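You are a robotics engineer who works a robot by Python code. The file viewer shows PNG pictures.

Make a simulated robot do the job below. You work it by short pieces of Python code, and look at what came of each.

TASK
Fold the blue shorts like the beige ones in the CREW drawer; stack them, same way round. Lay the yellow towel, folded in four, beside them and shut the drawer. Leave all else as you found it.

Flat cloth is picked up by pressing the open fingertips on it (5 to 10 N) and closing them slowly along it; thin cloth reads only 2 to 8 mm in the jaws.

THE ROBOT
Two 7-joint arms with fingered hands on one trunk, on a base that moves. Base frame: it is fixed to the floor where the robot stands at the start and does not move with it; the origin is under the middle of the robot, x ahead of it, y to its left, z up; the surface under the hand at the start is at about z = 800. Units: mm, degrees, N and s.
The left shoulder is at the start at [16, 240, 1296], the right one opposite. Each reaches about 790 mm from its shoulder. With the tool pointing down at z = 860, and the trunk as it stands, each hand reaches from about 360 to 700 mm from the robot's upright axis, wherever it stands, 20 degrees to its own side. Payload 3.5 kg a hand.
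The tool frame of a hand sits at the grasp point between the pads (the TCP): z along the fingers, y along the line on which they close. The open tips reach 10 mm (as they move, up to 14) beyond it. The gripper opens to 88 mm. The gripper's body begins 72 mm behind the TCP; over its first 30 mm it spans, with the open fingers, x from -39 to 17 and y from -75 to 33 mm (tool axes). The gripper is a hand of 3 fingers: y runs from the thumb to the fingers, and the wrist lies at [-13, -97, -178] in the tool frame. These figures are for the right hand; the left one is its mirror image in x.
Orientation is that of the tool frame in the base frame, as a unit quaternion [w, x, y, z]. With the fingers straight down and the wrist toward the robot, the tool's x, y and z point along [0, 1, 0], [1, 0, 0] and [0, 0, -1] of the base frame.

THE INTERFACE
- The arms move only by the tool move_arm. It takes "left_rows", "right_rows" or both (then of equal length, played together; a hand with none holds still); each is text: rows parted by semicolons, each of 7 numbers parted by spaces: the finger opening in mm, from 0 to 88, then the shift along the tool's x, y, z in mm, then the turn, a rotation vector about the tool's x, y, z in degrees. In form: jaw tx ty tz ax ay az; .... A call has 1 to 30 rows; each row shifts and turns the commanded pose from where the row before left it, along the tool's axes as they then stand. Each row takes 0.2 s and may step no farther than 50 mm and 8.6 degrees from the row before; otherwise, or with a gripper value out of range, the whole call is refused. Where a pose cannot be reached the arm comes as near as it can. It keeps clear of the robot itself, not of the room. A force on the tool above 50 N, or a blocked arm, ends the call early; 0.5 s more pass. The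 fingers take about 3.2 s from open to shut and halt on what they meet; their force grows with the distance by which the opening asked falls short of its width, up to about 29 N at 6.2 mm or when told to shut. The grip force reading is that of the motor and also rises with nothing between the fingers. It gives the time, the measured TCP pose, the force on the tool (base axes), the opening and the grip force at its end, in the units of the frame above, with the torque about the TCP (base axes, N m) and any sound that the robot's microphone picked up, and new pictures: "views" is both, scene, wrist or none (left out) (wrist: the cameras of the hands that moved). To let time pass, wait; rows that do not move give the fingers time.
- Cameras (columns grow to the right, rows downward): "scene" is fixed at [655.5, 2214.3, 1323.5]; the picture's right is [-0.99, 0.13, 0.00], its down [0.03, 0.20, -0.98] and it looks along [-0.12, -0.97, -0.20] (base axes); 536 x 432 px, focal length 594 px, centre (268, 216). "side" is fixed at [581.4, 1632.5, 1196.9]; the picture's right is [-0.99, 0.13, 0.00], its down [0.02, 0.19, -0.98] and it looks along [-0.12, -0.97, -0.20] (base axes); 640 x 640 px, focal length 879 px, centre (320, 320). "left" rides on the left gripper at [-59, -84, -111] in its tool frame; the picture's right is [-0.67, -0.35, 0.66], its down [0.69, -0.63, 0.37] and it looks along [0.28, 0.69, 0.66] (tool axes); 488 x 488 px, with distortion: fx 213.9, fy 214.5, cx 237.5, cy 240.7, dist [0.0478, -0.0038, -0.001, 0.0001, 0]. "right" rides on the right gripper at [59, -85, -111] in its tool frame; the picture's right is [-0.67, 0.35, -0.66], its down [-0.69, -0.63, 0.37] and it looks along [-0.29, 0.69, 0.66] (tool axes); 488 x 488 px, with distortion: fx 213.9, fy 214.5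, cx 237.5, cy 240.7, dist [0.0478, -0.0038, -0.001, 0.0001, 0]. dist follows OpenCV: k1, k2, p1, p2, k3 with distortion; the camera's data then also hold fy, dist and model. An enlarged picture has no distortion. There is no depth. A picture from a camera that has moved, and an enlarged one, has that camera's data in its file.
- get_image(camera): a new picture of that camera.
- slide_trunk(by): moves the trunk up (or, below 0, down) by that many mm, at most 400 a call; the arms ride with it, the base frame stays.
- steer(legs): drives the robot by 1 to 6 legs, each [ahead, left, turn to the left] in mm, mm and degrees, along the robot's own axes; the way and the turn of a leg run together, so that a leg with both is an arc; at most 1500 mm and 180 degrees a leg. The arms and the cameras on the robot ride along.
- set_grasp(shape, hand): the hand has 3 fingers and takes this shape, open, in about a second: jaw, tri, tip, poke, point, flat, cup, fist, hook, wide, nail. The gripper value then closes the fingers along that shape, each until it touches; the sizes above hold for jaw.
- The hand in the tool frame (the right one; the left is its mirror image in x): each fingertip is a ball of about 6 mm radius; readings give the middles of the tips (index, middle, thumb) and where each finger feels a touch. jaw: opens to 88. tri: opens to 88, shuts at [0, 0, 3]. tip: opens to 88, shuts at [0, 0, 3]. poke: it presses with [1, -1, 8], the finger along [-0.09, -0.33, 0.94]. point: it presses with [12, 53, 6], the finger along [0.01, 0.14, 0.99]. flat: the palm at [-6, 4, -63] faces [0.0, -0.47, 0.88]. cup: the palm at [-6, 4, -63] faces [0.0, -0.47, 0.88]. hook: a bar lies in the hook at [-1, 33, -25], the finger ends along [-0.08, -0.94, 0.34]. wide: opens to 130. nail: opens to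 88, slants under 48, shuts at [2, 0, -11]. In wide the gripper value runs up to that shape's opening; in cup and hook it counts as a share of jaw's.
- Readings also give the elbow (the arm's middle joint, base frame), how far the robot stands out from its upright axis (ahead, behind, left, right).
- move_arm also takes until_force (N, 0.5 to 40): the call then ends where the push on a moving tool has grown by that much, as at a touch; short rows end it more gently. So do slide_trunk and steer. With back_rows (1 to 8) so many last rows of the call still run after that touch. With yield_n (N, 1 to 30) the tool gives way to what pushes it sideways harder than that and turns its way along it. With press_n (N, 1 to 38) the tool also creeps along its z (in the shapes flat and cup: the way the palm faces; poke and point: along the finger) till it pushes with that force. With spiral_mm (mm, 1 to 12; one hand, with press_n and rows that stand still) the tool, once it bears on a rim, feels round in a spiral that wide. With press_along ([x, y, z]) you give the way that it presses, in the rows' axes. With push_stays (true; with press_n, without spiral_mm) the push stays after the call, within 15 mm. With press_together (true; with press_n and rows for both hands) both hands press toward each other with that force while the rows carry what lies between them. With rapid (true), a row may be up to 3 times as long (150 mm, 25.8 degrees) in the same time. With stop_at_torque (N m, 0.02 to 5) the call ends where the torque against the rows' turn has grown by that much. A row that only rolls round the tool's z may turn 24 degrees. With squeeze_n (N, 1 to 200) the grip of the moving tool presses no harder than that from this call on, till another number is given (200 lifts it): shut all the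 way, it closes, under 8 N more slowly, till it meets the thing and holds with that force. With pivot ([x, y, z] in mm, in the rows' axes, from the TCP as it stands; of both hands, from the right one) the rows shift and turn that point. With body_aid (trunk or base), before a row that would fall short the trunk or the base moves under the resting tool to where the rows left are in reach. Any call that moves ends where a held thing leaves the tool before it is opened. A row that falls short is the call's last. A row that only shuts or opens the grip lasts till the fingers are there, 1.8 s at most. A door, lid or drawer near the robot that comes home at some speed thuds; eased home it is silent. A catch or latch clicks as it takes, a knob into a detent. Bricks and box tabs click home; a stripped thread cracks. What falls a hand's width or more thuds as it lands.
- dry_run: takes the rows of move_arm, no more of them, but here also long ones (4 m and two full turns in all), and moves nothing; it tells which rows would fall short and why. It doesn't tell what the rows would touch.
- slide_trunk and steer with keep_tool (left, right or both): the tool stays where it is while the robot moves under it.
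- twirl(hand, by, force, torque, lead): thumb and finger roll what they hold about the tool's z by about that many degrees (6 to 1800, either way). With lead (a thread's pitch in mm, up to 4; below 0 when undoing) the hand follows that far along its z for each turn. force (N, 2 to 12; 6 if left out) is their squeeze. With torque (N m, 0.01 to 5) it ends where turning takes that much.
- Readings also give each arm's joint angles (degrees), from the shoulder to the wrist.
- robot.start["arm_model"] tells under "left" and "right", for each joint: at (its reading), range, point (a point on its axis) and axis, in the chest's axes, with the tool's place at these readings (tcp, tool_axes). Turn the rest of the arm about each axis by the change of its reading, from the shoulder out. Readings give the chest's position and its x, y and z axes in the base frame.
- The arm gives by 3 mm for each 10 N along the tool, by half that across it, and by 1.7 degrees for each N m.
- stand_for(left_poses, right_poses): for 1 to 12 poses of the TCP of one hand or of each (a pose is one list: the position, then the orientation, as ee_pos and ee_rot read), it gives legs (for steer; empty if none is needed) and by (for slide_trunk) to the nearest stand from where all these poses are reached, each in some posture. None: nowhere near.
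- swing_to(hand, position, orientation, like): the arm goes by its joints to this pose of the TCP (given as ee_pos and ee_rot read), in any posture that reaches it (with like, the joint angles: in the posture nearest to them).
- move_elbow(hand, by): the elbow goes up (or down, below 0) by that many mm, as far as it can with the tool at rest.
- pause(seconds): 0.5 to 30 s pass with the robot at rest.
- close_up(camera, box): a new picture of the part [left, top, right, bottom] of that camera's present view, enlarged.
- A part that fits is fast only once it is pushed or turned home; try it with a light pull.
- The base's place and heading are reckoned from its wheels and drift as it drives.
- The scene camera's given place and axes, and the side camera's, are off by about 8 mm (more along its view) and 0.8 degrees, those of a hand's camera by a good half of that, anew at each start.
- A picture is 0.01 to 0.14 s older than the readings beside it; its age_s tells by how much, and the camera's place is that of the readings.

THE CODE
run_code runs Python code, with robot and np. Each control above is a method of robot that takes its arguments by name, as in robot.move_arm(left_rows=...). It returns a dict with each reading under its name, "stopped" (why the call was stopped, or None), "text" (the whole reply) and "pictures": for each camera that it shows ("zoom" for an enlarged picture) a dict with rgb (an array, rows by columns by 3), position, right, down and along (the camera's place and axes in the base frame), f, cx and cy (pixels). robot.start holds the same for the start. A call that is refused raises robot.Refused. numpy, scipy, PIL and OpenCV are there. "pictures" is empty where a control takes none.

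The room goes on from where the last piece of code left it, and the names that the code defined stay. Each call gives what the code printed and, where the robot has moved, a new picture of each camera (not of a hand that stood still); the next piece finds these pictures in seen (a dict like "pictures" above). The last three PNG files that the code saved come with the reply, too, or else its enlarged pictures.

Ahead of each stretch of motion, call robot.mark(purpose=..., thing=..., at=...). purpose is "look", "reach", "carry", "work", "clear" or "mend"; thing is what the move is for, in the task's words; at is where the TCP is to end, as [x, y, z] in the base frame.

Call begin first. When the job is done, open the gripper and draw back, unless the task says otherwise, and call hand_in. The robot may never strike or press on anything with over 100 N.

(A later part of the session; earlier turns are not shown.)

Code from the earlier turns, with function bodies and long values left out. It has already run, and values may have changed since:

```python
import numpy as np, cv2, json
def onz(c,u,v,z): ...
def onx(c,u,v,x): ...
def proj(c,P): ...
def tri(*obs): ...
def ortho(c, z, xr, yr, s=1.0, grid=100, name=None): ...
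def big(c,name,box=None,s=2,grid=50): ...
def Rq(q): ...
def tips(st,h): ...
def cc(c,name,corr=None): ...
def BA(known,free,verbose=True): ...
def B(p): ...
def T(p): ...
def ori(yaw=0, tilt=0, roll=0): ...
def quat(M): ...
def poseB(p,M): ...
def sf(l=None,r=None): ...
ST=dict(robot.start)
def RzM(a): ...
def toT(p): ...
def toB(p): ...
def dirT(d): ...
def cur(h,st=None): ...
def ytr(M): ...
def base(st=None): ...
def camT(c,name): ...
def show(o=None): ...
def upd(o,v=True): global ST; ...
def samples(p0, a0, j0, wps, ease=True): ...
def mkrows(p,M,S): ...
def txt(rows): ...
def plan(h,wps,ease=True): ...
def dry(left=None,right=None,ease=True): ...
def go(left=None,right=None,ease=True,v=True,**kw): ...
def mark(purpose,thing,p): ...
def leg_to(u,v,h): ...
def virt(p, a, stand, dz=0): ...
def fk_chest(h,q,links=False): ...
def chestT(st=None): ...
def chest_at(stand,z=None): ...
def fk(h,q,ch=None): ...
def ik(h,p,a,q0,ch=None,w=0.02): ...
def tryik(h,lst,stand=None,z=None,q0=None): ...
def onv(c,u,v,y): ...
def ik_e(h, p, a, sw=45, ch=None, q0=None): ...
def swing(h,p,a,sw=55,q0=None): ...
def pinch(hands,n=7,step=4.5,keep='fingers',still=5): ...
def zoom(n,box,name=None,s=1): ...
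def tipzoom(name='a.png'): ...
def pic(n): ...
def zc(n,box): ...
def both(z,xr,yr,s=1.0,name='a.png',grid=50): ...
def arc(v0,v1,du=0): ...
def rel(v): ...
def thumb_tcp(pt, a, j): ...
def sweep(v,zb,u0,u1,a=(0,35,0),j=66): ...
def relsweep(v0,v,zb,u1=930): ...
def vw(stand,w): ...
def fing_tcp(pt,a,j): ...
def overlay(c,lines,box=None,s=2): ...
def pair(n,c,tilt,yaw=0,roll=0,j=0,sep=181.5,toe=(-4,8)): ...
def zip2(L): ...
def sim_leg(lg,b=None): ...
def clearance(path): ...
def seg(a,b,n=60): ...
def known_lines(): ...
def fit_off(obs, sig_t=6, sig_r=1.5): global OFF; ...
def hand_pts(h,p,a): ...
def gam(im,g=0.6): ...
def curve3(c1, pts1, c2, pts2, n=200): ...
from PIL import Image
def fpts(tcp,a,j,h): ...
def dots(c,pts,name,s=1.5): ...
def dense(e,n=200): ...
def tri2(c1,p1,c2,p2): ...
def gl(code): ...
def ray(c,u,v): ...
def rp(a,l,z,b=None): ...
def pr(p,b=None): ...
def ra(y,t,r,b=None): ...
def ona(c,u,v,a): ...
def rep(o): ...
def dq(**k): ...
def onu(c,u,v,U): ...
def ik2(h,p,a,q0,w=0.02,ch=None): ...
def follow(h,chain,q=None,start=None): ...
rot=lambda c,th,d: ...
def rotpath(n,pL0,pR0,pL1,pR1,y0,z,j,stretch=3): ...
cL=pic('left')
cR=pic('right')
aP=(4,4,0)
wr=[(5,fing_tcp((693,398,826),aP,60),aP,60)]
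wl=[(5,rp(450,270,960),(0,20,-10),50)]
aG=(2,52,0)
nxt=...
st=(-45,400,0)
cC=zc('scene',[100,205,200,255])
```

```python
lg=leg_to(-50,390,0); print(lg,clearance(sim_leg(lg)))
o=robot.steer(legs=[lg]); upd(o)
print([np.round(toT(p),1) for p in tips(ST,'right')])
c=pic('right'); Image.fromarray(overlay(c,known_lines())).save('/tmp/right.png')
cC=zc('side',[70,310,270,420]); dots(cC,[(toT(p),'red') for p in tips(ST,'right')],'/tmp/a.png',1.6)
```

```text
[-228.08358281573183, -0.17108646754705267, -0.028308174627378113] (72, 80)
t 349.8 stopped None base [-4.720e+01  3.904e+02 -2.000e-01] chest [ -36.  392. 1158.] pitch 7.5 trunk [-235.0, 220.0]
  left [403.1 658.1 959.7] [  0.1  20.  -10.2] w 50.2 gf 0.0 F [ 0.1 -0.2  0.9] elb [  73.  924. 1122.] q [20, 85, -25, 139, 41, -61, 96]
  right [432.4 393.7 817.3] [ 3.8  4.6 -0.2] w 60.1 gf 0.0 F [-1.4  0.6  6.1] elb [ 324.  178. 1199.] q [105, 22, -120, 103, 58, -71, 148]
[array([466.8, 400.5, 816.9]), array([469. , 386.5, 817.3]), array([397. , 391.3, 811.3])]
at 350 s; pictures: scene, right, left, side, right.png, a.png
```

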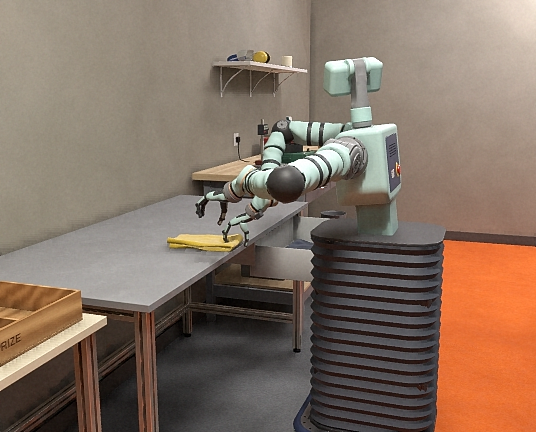

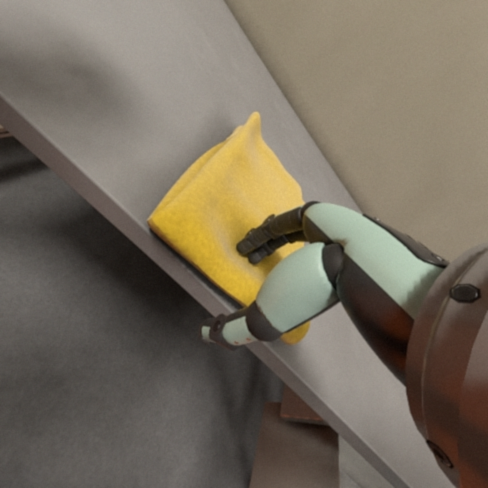

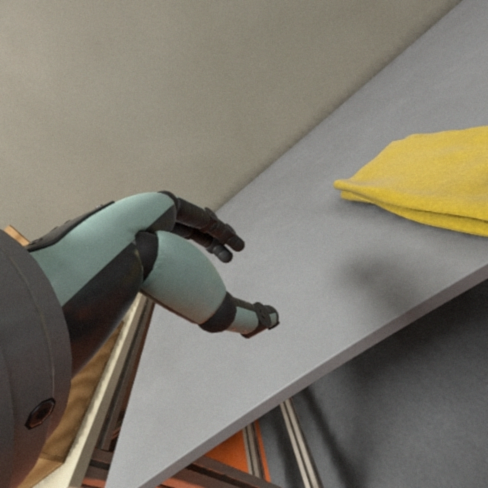

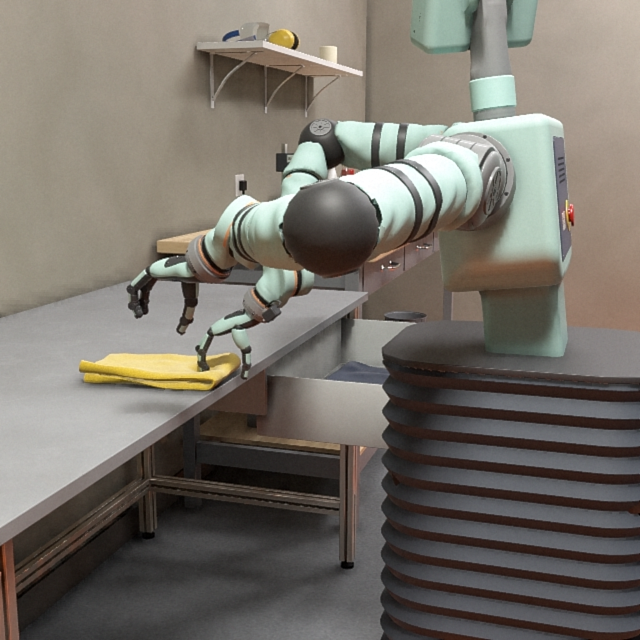

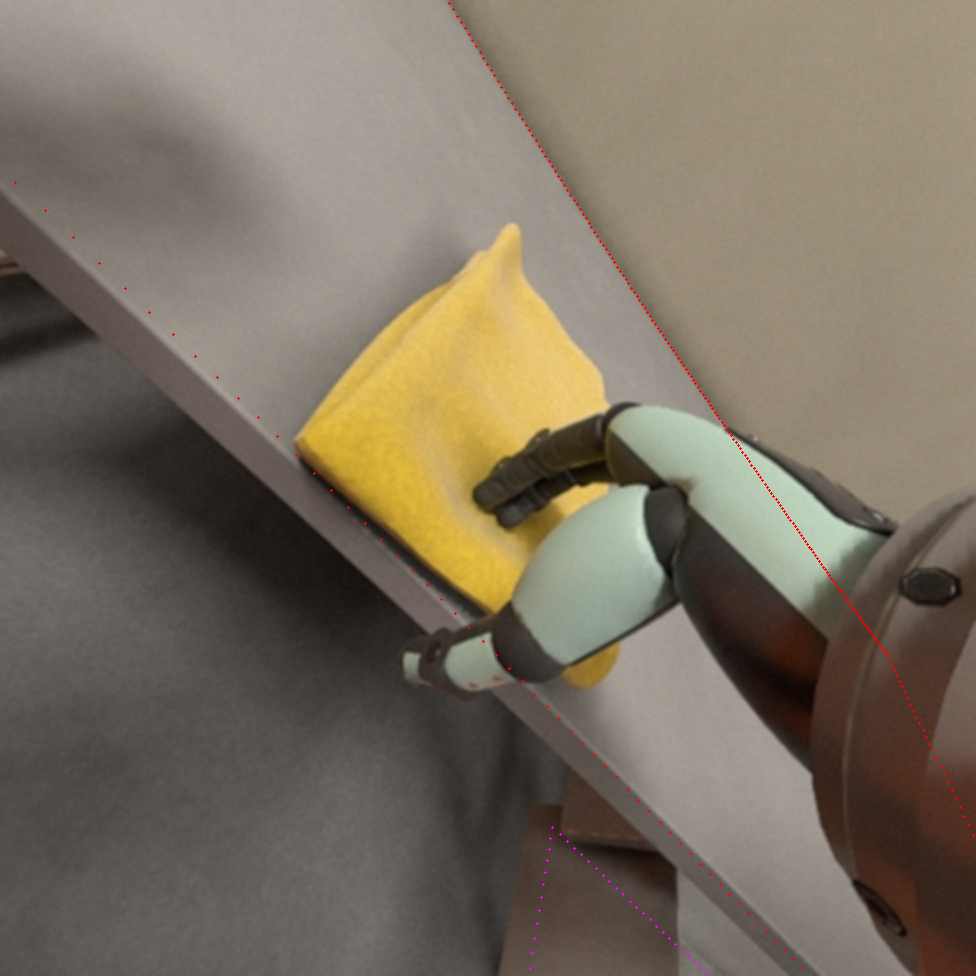

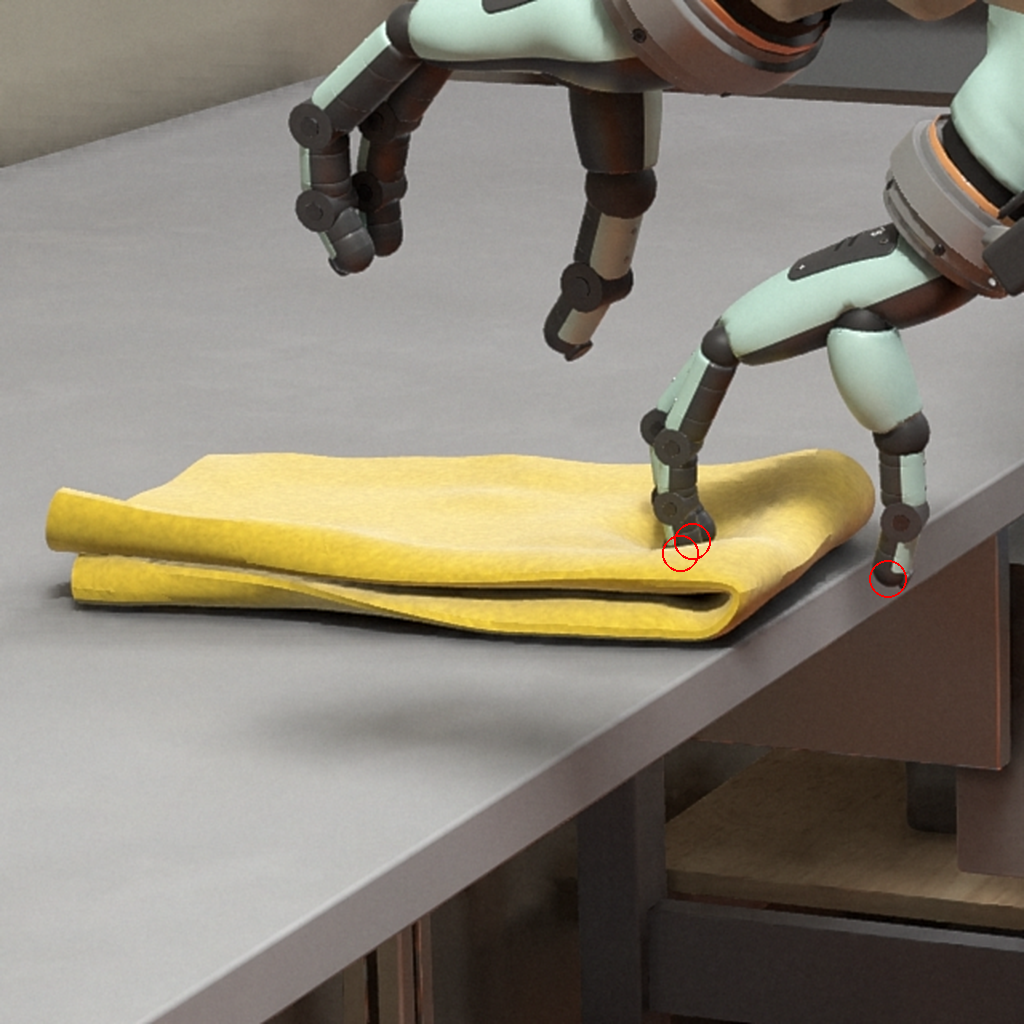

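```python
wr=[]
for i in range(1,9):
    f_=i/8; a=(3.8,4.6+(52-4.6)*f_,0); g=f_**1.4
    wr.append((1,fing_tcp((468-38*g,393.5,817-2.0*f_),a,60),a,60))
print(dq(right=wr), fing_tcp((468,393.5,817),(3.8,4.6,0),60), cur('right')[0])
mark('reach','yellow towel packet',wr[-1][1])
o=go(right=wr,ease=None)
print([np.round(toT(p),1) for p in tips(ST,'right')])
cR=zc('right',[90,140,310,360]); dots(cR,[],'/tmp/c.png',1.8)
cC=zc('side',[90,320,290,430]); dots(cC,[],'/tmp/a.png',1.6)
```

```text
OK [432.15370225 391.11909153 817.11921514] [432.35798092 393.65587942 817.3       ]
t 351.9 stopped None base [-4.710e+01  3.904e+02 -2.000e-01] chest [ -36.  392. 1158.] pitch 7.5 trunk [-235.0, 220.0]
  left [403.1 658.1 959.9] [  0.1  20.  -10.4] w 50.2 gf 0.1 F [ 0.4 -0.8  1.4] elb [  72.  924. 1122.] q [20, 85, -25, 139, 41, -61, 96]
  right [405.9 392.2 790.1] [ 3.9 52.2 -0.2] w 58.7 gf 0.0 F [ 2.7 -0.9  3.5] elb [258. 128. 978.] q [61, 18, -108, 95, 9, -127, 164]
  > right joints allow a turn about the tool's z of: [60.0, -150.0]
[array([429.7, 399. , 816.7]), array([430.8, 384.3, 816.8]), array([385.3, 390.6, 760.5])]
at 352 s; pictures: scene, right, side, c.png, a.png
```

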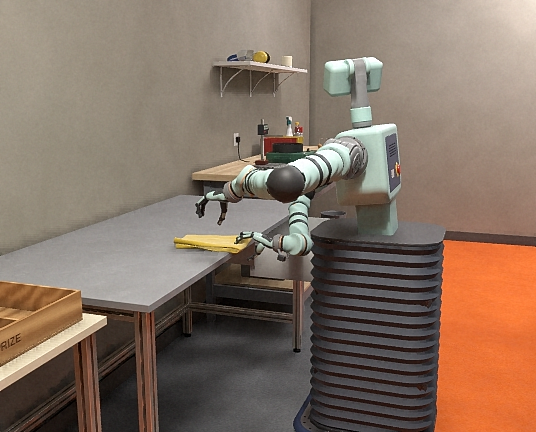

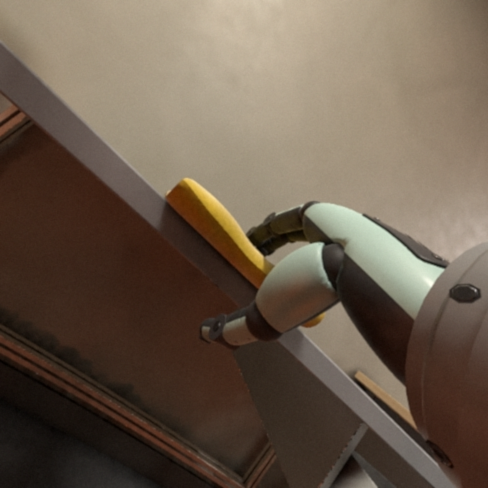

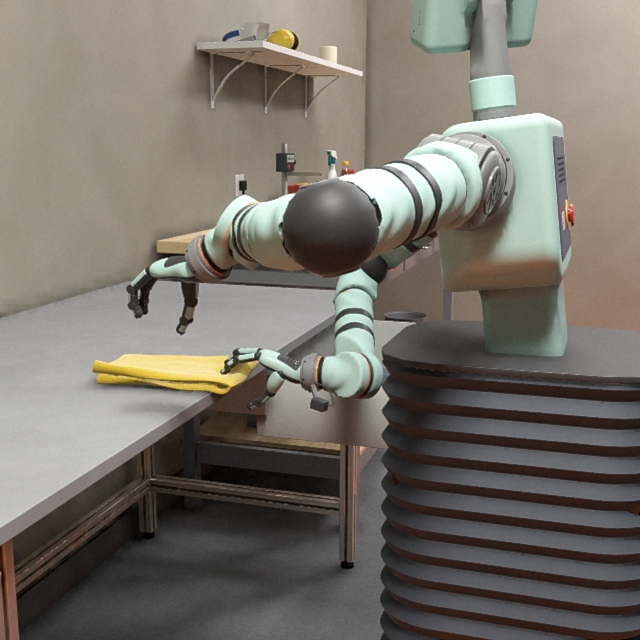

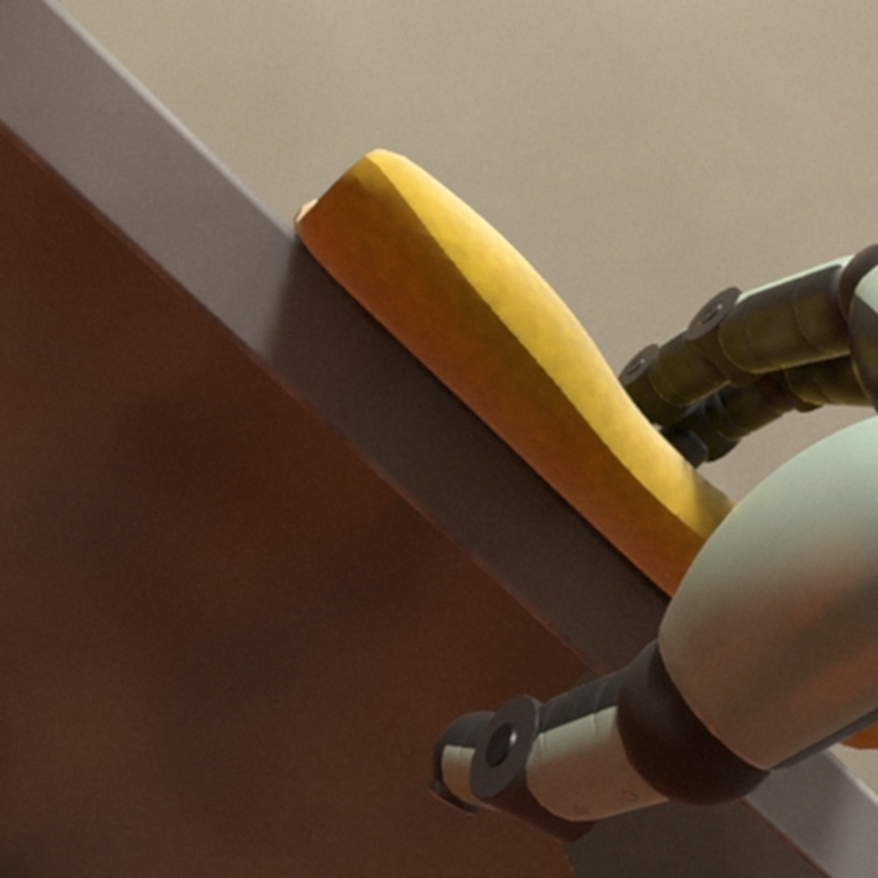

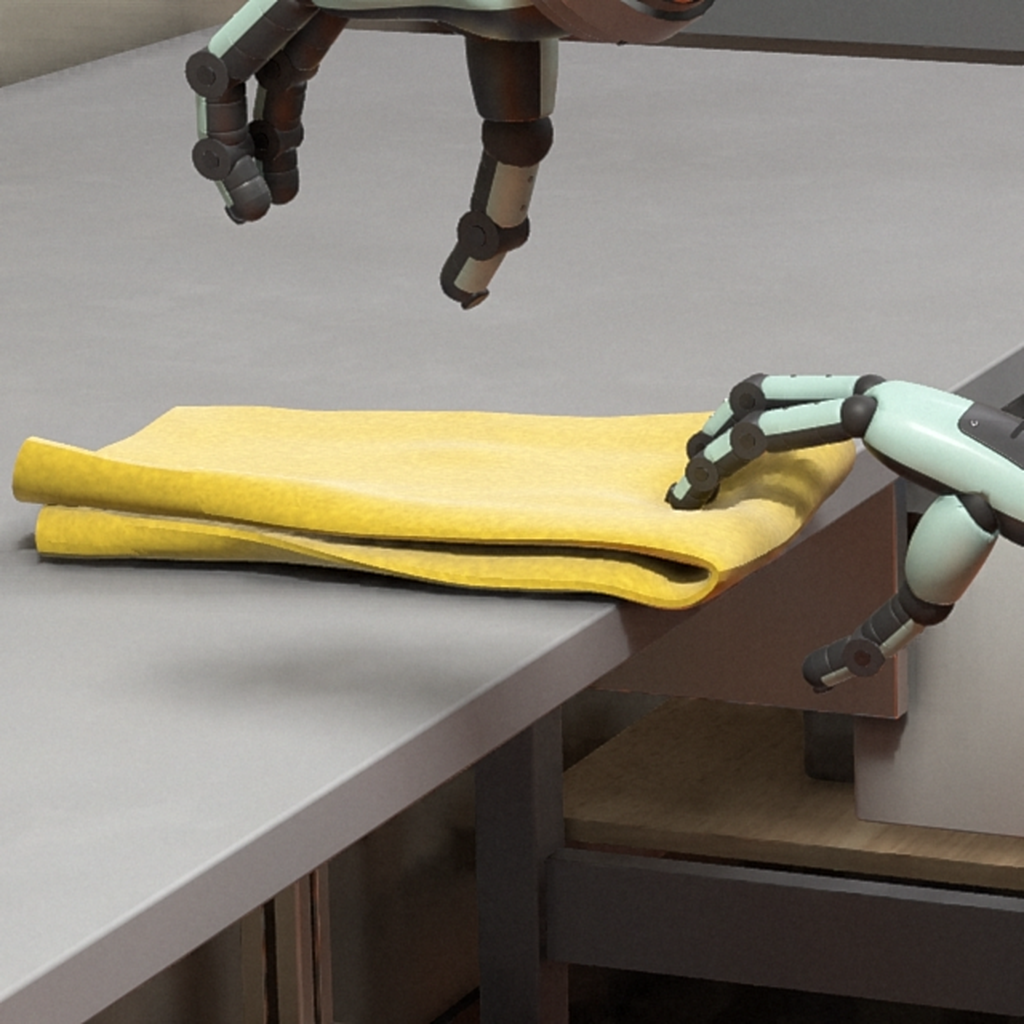

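```python
aG=(3.9,52.2,0)
f0=np.array((430.2,393.8,816.2)); f1=np.array((429,393.8,820.5))
wr=[]
for i in range(1,13):
    f_=i/12; j=60*(1-f_); g=min(1,(60-j)/47)
    wr.append((1,fing_tcp(f0+(f1-f0)*g**3,aG,max(j,13)),aG,j))
wr.append((2,None,None,0))
o=go(right=wr,ease=None)
print([np.round(toT(p),1) for p in tips(ST,'right')])
cR=zc('right',[90,140,310,360]); dots(cR,[],'/tmp/c.png',1.8)
cC=zc('side',[90,320,290,430]); dots(cC,[],'/tmp/a.png',1.6)
```

```text
t 355.3 stopped None base [-4.700e+01  3.904e+02 -2.000e-01] chest [ -36.  392. 1158.] pitch 7.5 trunk [-235.0, 220.0]
  left [402.9 658.2 959.7] [  0.1  20.  -10.4] w 50.2 gf 0.1 F [ 1.2 -0.9  1.5] elb [  73.  924. 1122.] q [20, 85, -24, 139, 41, -61, 96]
  right [418.8 393.1 813.4] [ 3.9 52.3 -0.1] w 1.3 gf 29.0 F [2.3 2.2 3.1] elb [250. 107. 969.] q [58, 22, -99, 98, 0, -119, 152]
  > left_mean force: [0.67, -1.4, 1.5]
  > right_mean force: [1.84, 0.08, 1.03]
  > right joints allow a turn about the tool's z of: [60.0, -140.0]
[array([427.2, 398. , 817.8]), array([428.1, 382.3, 818.6]), array([415.7, 392.2, 806. ])]
at 355 s; pictures: scene, right, side, c.png, a.png
```

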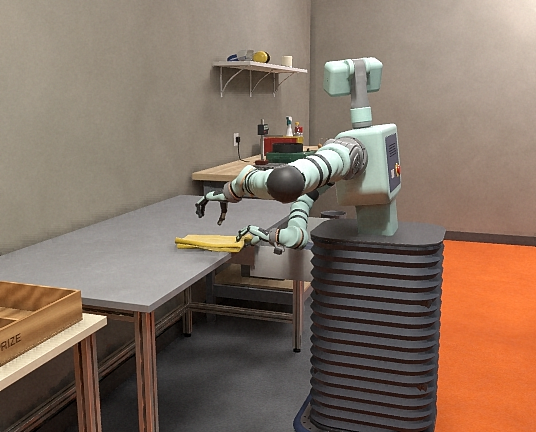

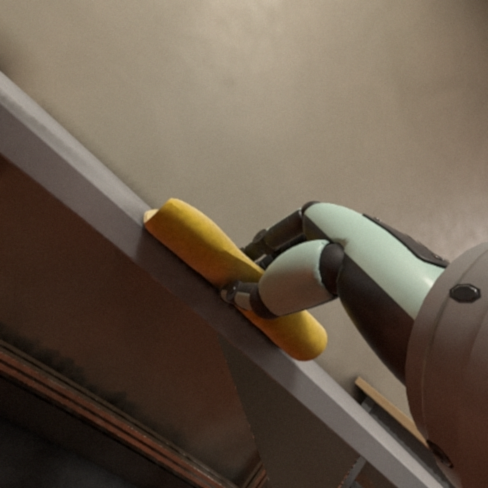

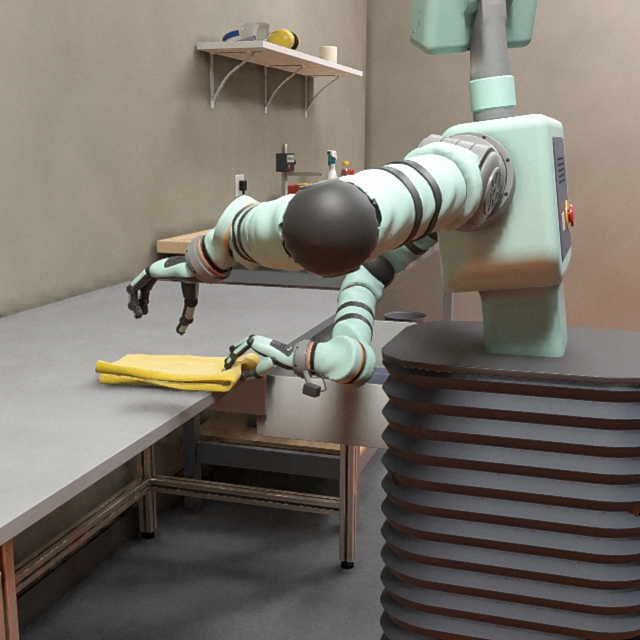

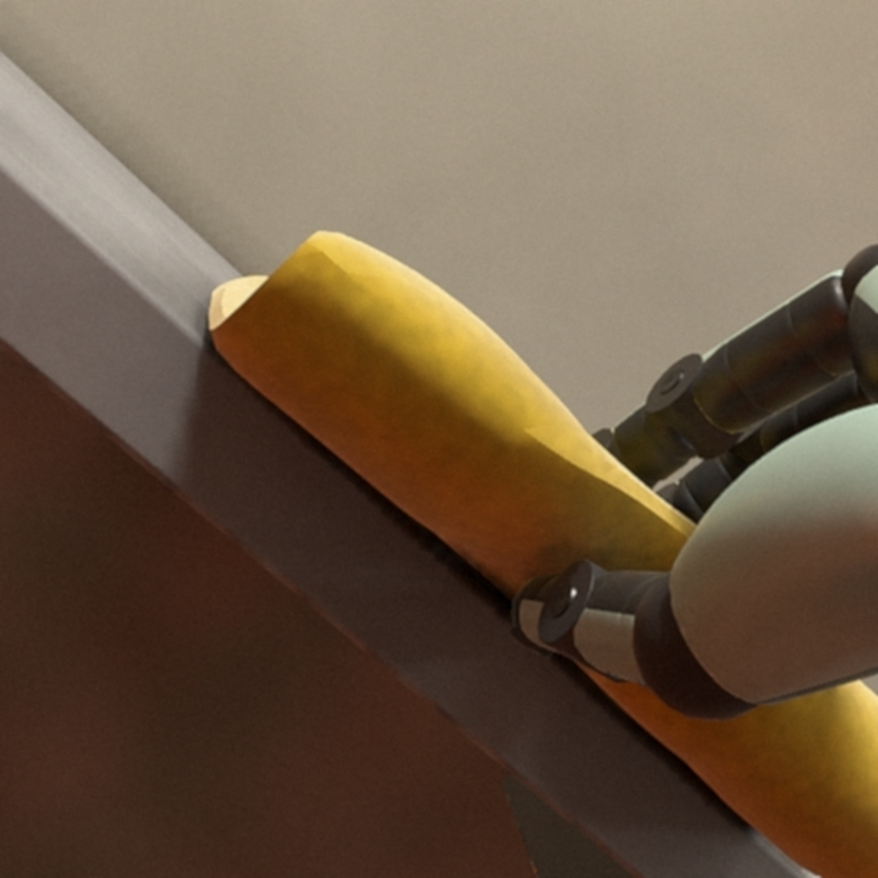

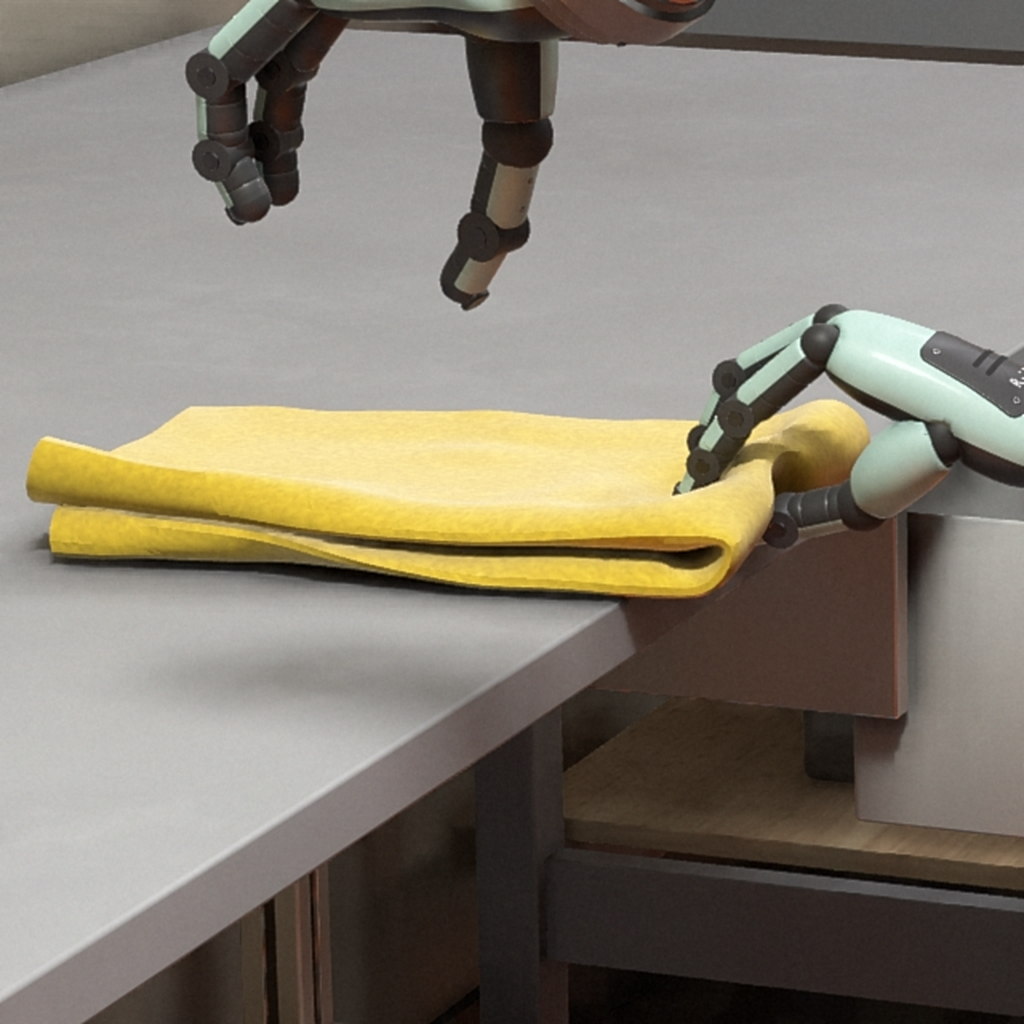

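```python
lift=[(4,(430,392,880),(3.5,45,0),0),(5,(490,385,985),(3,30,0),0),(4,(535,360,1055),(2,18,0),0)]
for st in ((-350,40,0),(-350,-20,0),(-330,0,0)):
    lay=[(4,(330,-420,1050),(-2.5,15,0),0),(4,(368,-420,835),(-2.5,12,0),0),(3,(270,-420,735),(-2.5,14,0),0),(3,(130,-420,645),(-2.5,0,0),0),(3,(125,-420,830),(0,0,0),40),(2,(-30,-250,820),(0,20,0),40),(2,(-12,-197,700),(0,35,0),38),(3,(391,-197,701),(0,40,0),0)]
    print(st,dq(right=[(2,rp(600,-350,1055),(0,15,0),0)]+vw(st,lay)))
b0=base()
for mid in ((-240,335),(-260,330),(-300,300)):
    l1=leg_to(mid[0],mid[1],0); l2=[-350-mid[0],0-mid[1],0]
    print(mid,clearance(sim_leg(l1)),clearance(sim_leg(l2,(mid[0],mid[1],0))))
print(robot.start.get('stands out'), ST['stands out'])
```

```text
(-350, 40, 0) right hand would fall short: row 10, 26 (row 10: the arm is stretched; short by 9.0 mm and 0.0 degrees; the last pose is in reach with the trunk moved by -100.0 mm; with body_aid the robot looks for a place from which the rows are in reach)
right fingertips at the last pose, as now bent (base frame): [[693.0, -162.0, 700.0], [685.0, -177.0, 699.0], [677.0, -161.0, 690.0]]
(-350, -20, 0) right hand would fall short: row 26 (row 26: the arm is stretched; short by 43.0 mm and 0.0 degrees; the last pose is in reach with the trunk moved by -100.0 mm; with body_aid the robot looks for a place from which the rows are in reach)
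right fingertips at the last pose, as now bent (base frame): [[719.0, -108.0, 700.0], [712.0, -123.0, 700.0], [704.0, -107.0, 690.0]]
(-330, 0, 0) right hand would fall short: row 21, 26 (row 21: joint 4 at its end (1 is at the shoulder); short by 18.0 mm and 2.0 degrees; the last pose is in reach with the trunk moved by -100.0 mm; with body_aid the robot looks for a place from which the rows are in reach)
right fingertips at the last pose, as now bent (base frame): [[692.0, -118.0, 700.0], [685.0, -133.0, 700.0], [677.0, -117.0, 691.0]]
(-240, 335) (297, 49) (490, 65)
(-260, 330) (297, 49) (510, 80)
(-300, 300) (297, 41) (550, 108)
[390.0, 230.0, 300.0, 600.0] [500.0, 260.0, 600.0, 340.0]
at 355 s; pictures: scene, side
```

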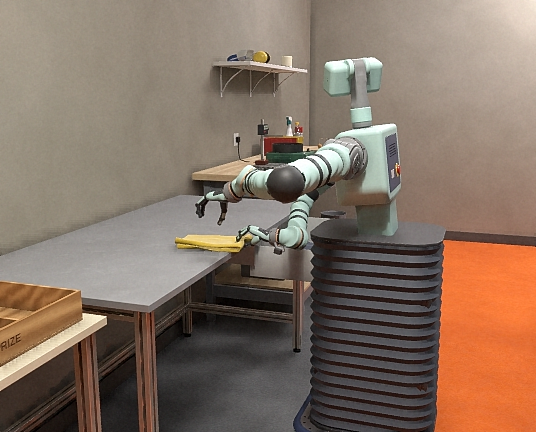

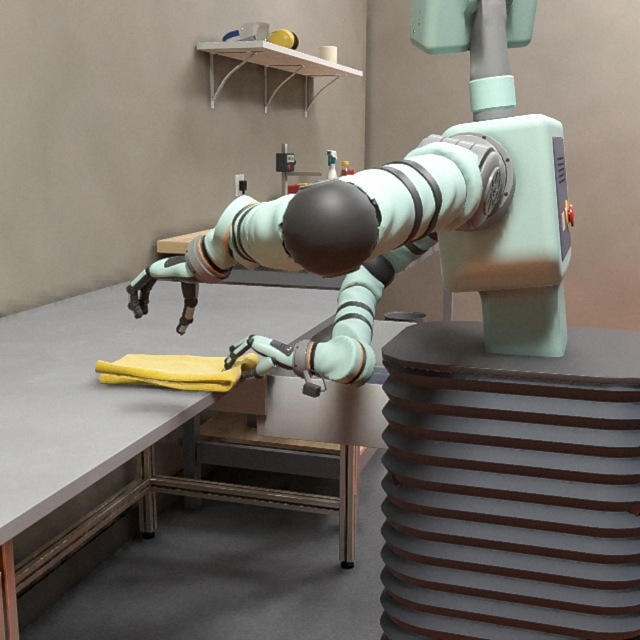

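```python
lift=[(4,(430,392,880),(3.5,45,0),0),(5,(490,385,985),(3,30,0),0),(4,(530,365,1055),(2,18,0),0)]
print(dq(right=lift))
mark('carry','yellow towel to the drawer',(125,-420,645))
o=go(right=lift)
c=pic('right'); Image.fromarray(c['rgb']).resize((976,976),Image.LANCZOS).save('/tmp/right.png')
cC=zc('side',[90,190,290,390]); dots(cC,[],'/tmp/a.png',1.5)
```

```text
OK
t 358.5 stopped None base [-4.710e+01  3.904e+02 -2.000e-01] chest [ -35.  391. 1158.] pitch 7.6 trunk [-235.0, 220.0]
  left [403.4 657.9 959.7] [  0.1  20.  -10.2] w 50.2 gf 0.2 F [ 0.8 -0.1  1.3] elb [  72.  925. 1122.] q [19, 85, -24, 139, 40, -61, 96]
  right [ 531.5  364.3 1052.4] [ 1.9 17.7  0.3] w 0.0 gf 29.0 F [-0.2 -0.7 -2.1] elb [ 313.   69. 1155.] q [87, 39, -63, 104, 68, -104, 110]
  > right joints allow a turn about the tool's z of: [40.0, -170.0]
at 359 s; pictures: scene, right, side, right.png, a.png
```

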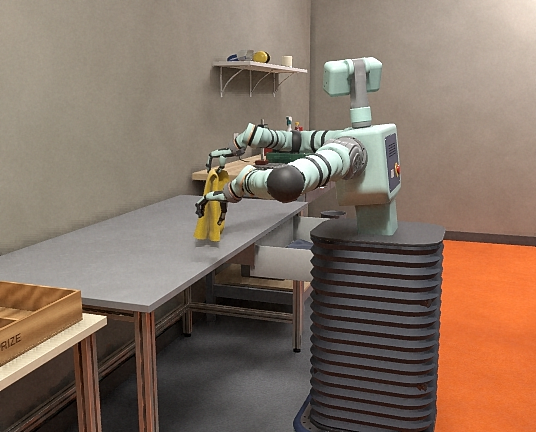

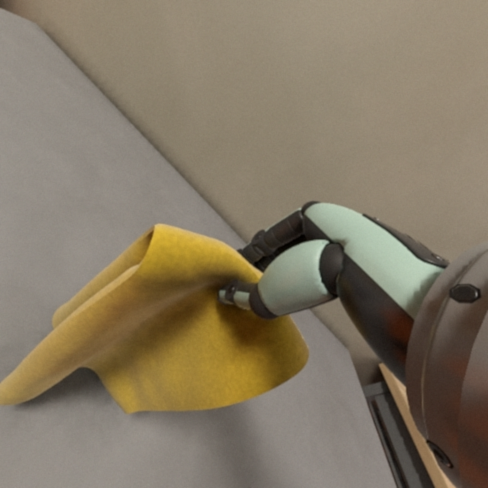

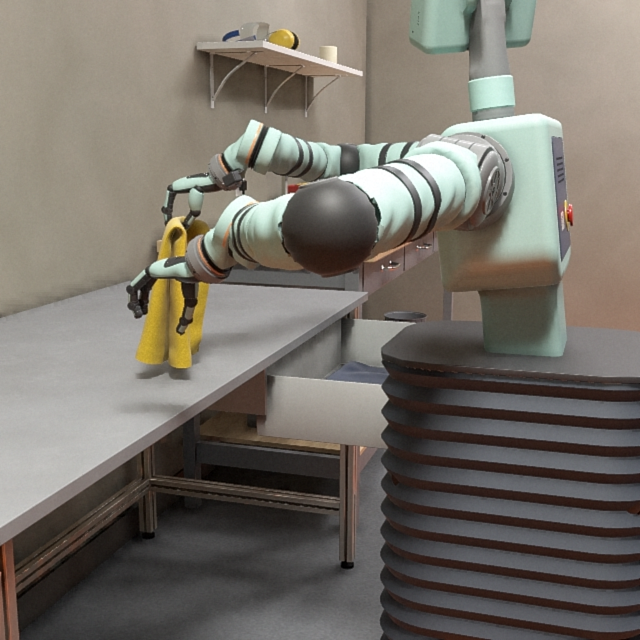

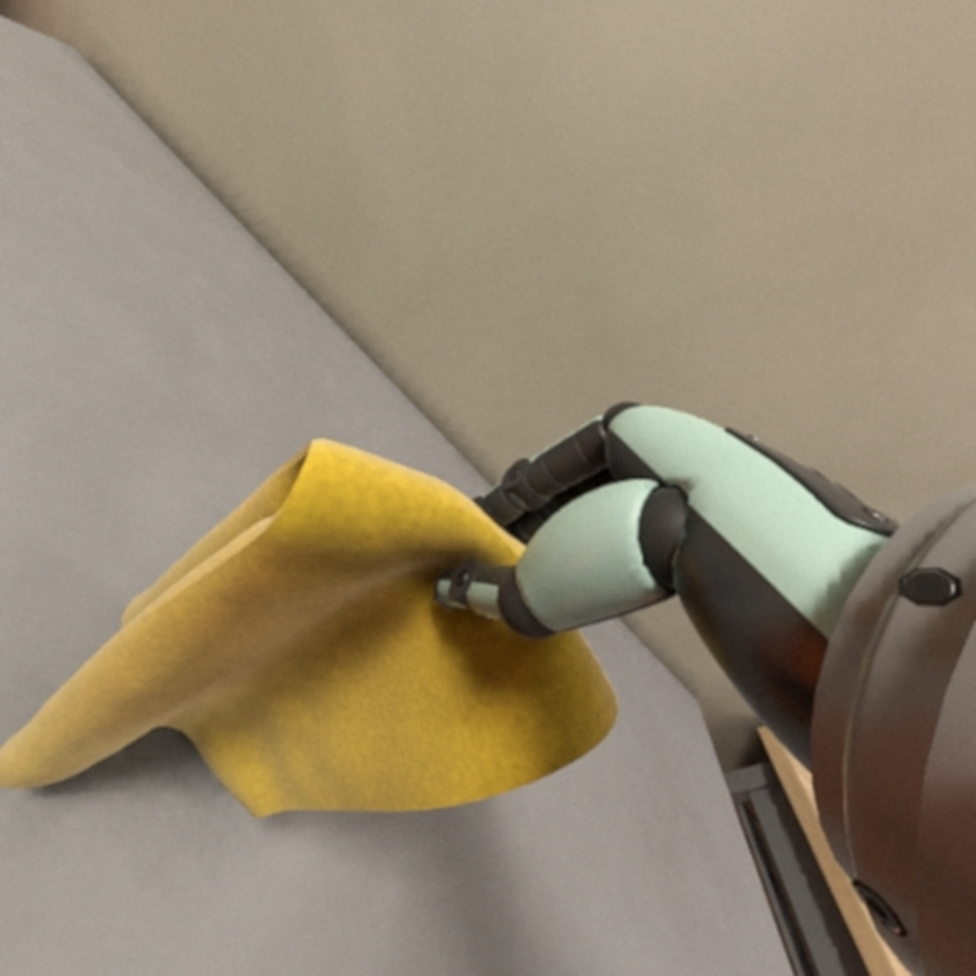

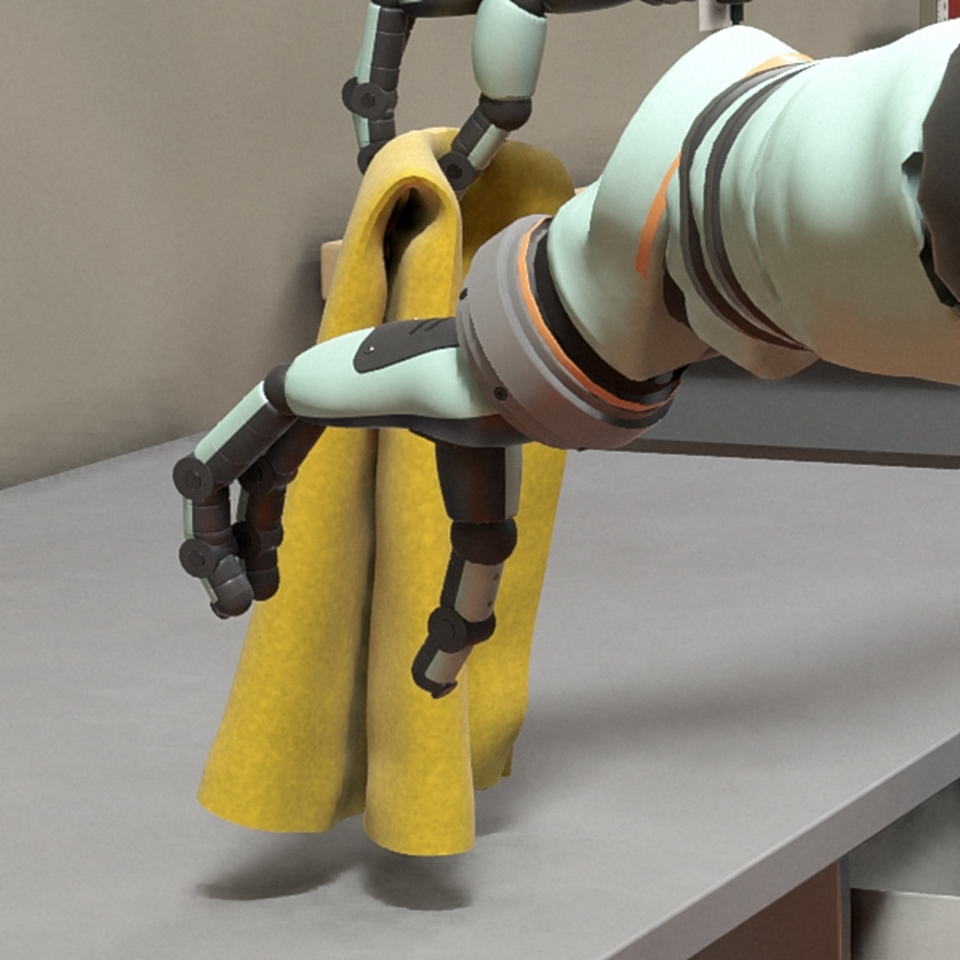

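```python
l1=leg_to(-260,325,0); l2=[-335+260,-10-325,0]
print(clearance(sim_leg(l1)),clearance(sim_leg(l2,(-260,325,0))))
o=robot.steer(legs=[l1,l2]); upd(o)
for n in ('left','right'):
    c=pic(n); Image.fromarray(overlay(c,known_lines())).save(f'/tmp/{n}.png')
cC=zc('side',[240,170,560,470]); dots(cC,[(toT(p),'red') for p in tips(ST,'right')],'/tmp/a.png',1.6)
```

```text
(297, 47) (510, 76)
t 365.6 stopped None base [-338.1    0.7   -0.4] chest [-322.    0. 1158.] pitch 7.6 trunk [-235.0, 220.0]
  left [117.1 265.2 958.7] [ -0.1  20.  -10.4] w 50.2 gf 0.1 F [ 0.3 -0.1  1.6] elb [-214.  531. 1122.] q [19, 85, -24, 139, 41, -61, 96]
  right [ 244.3  -28.5 1051.7] [ 1.8 17.8  0.2] w 0.0 gf 28.7 F [ 0.5 -0.4 -2.1] elb [  25. -326. 1155.] q [87, 39, -63, 104, 67, -104, 110]
at 367 s; pictures: scene, right, left, side, left.png, right.png, a.png
```

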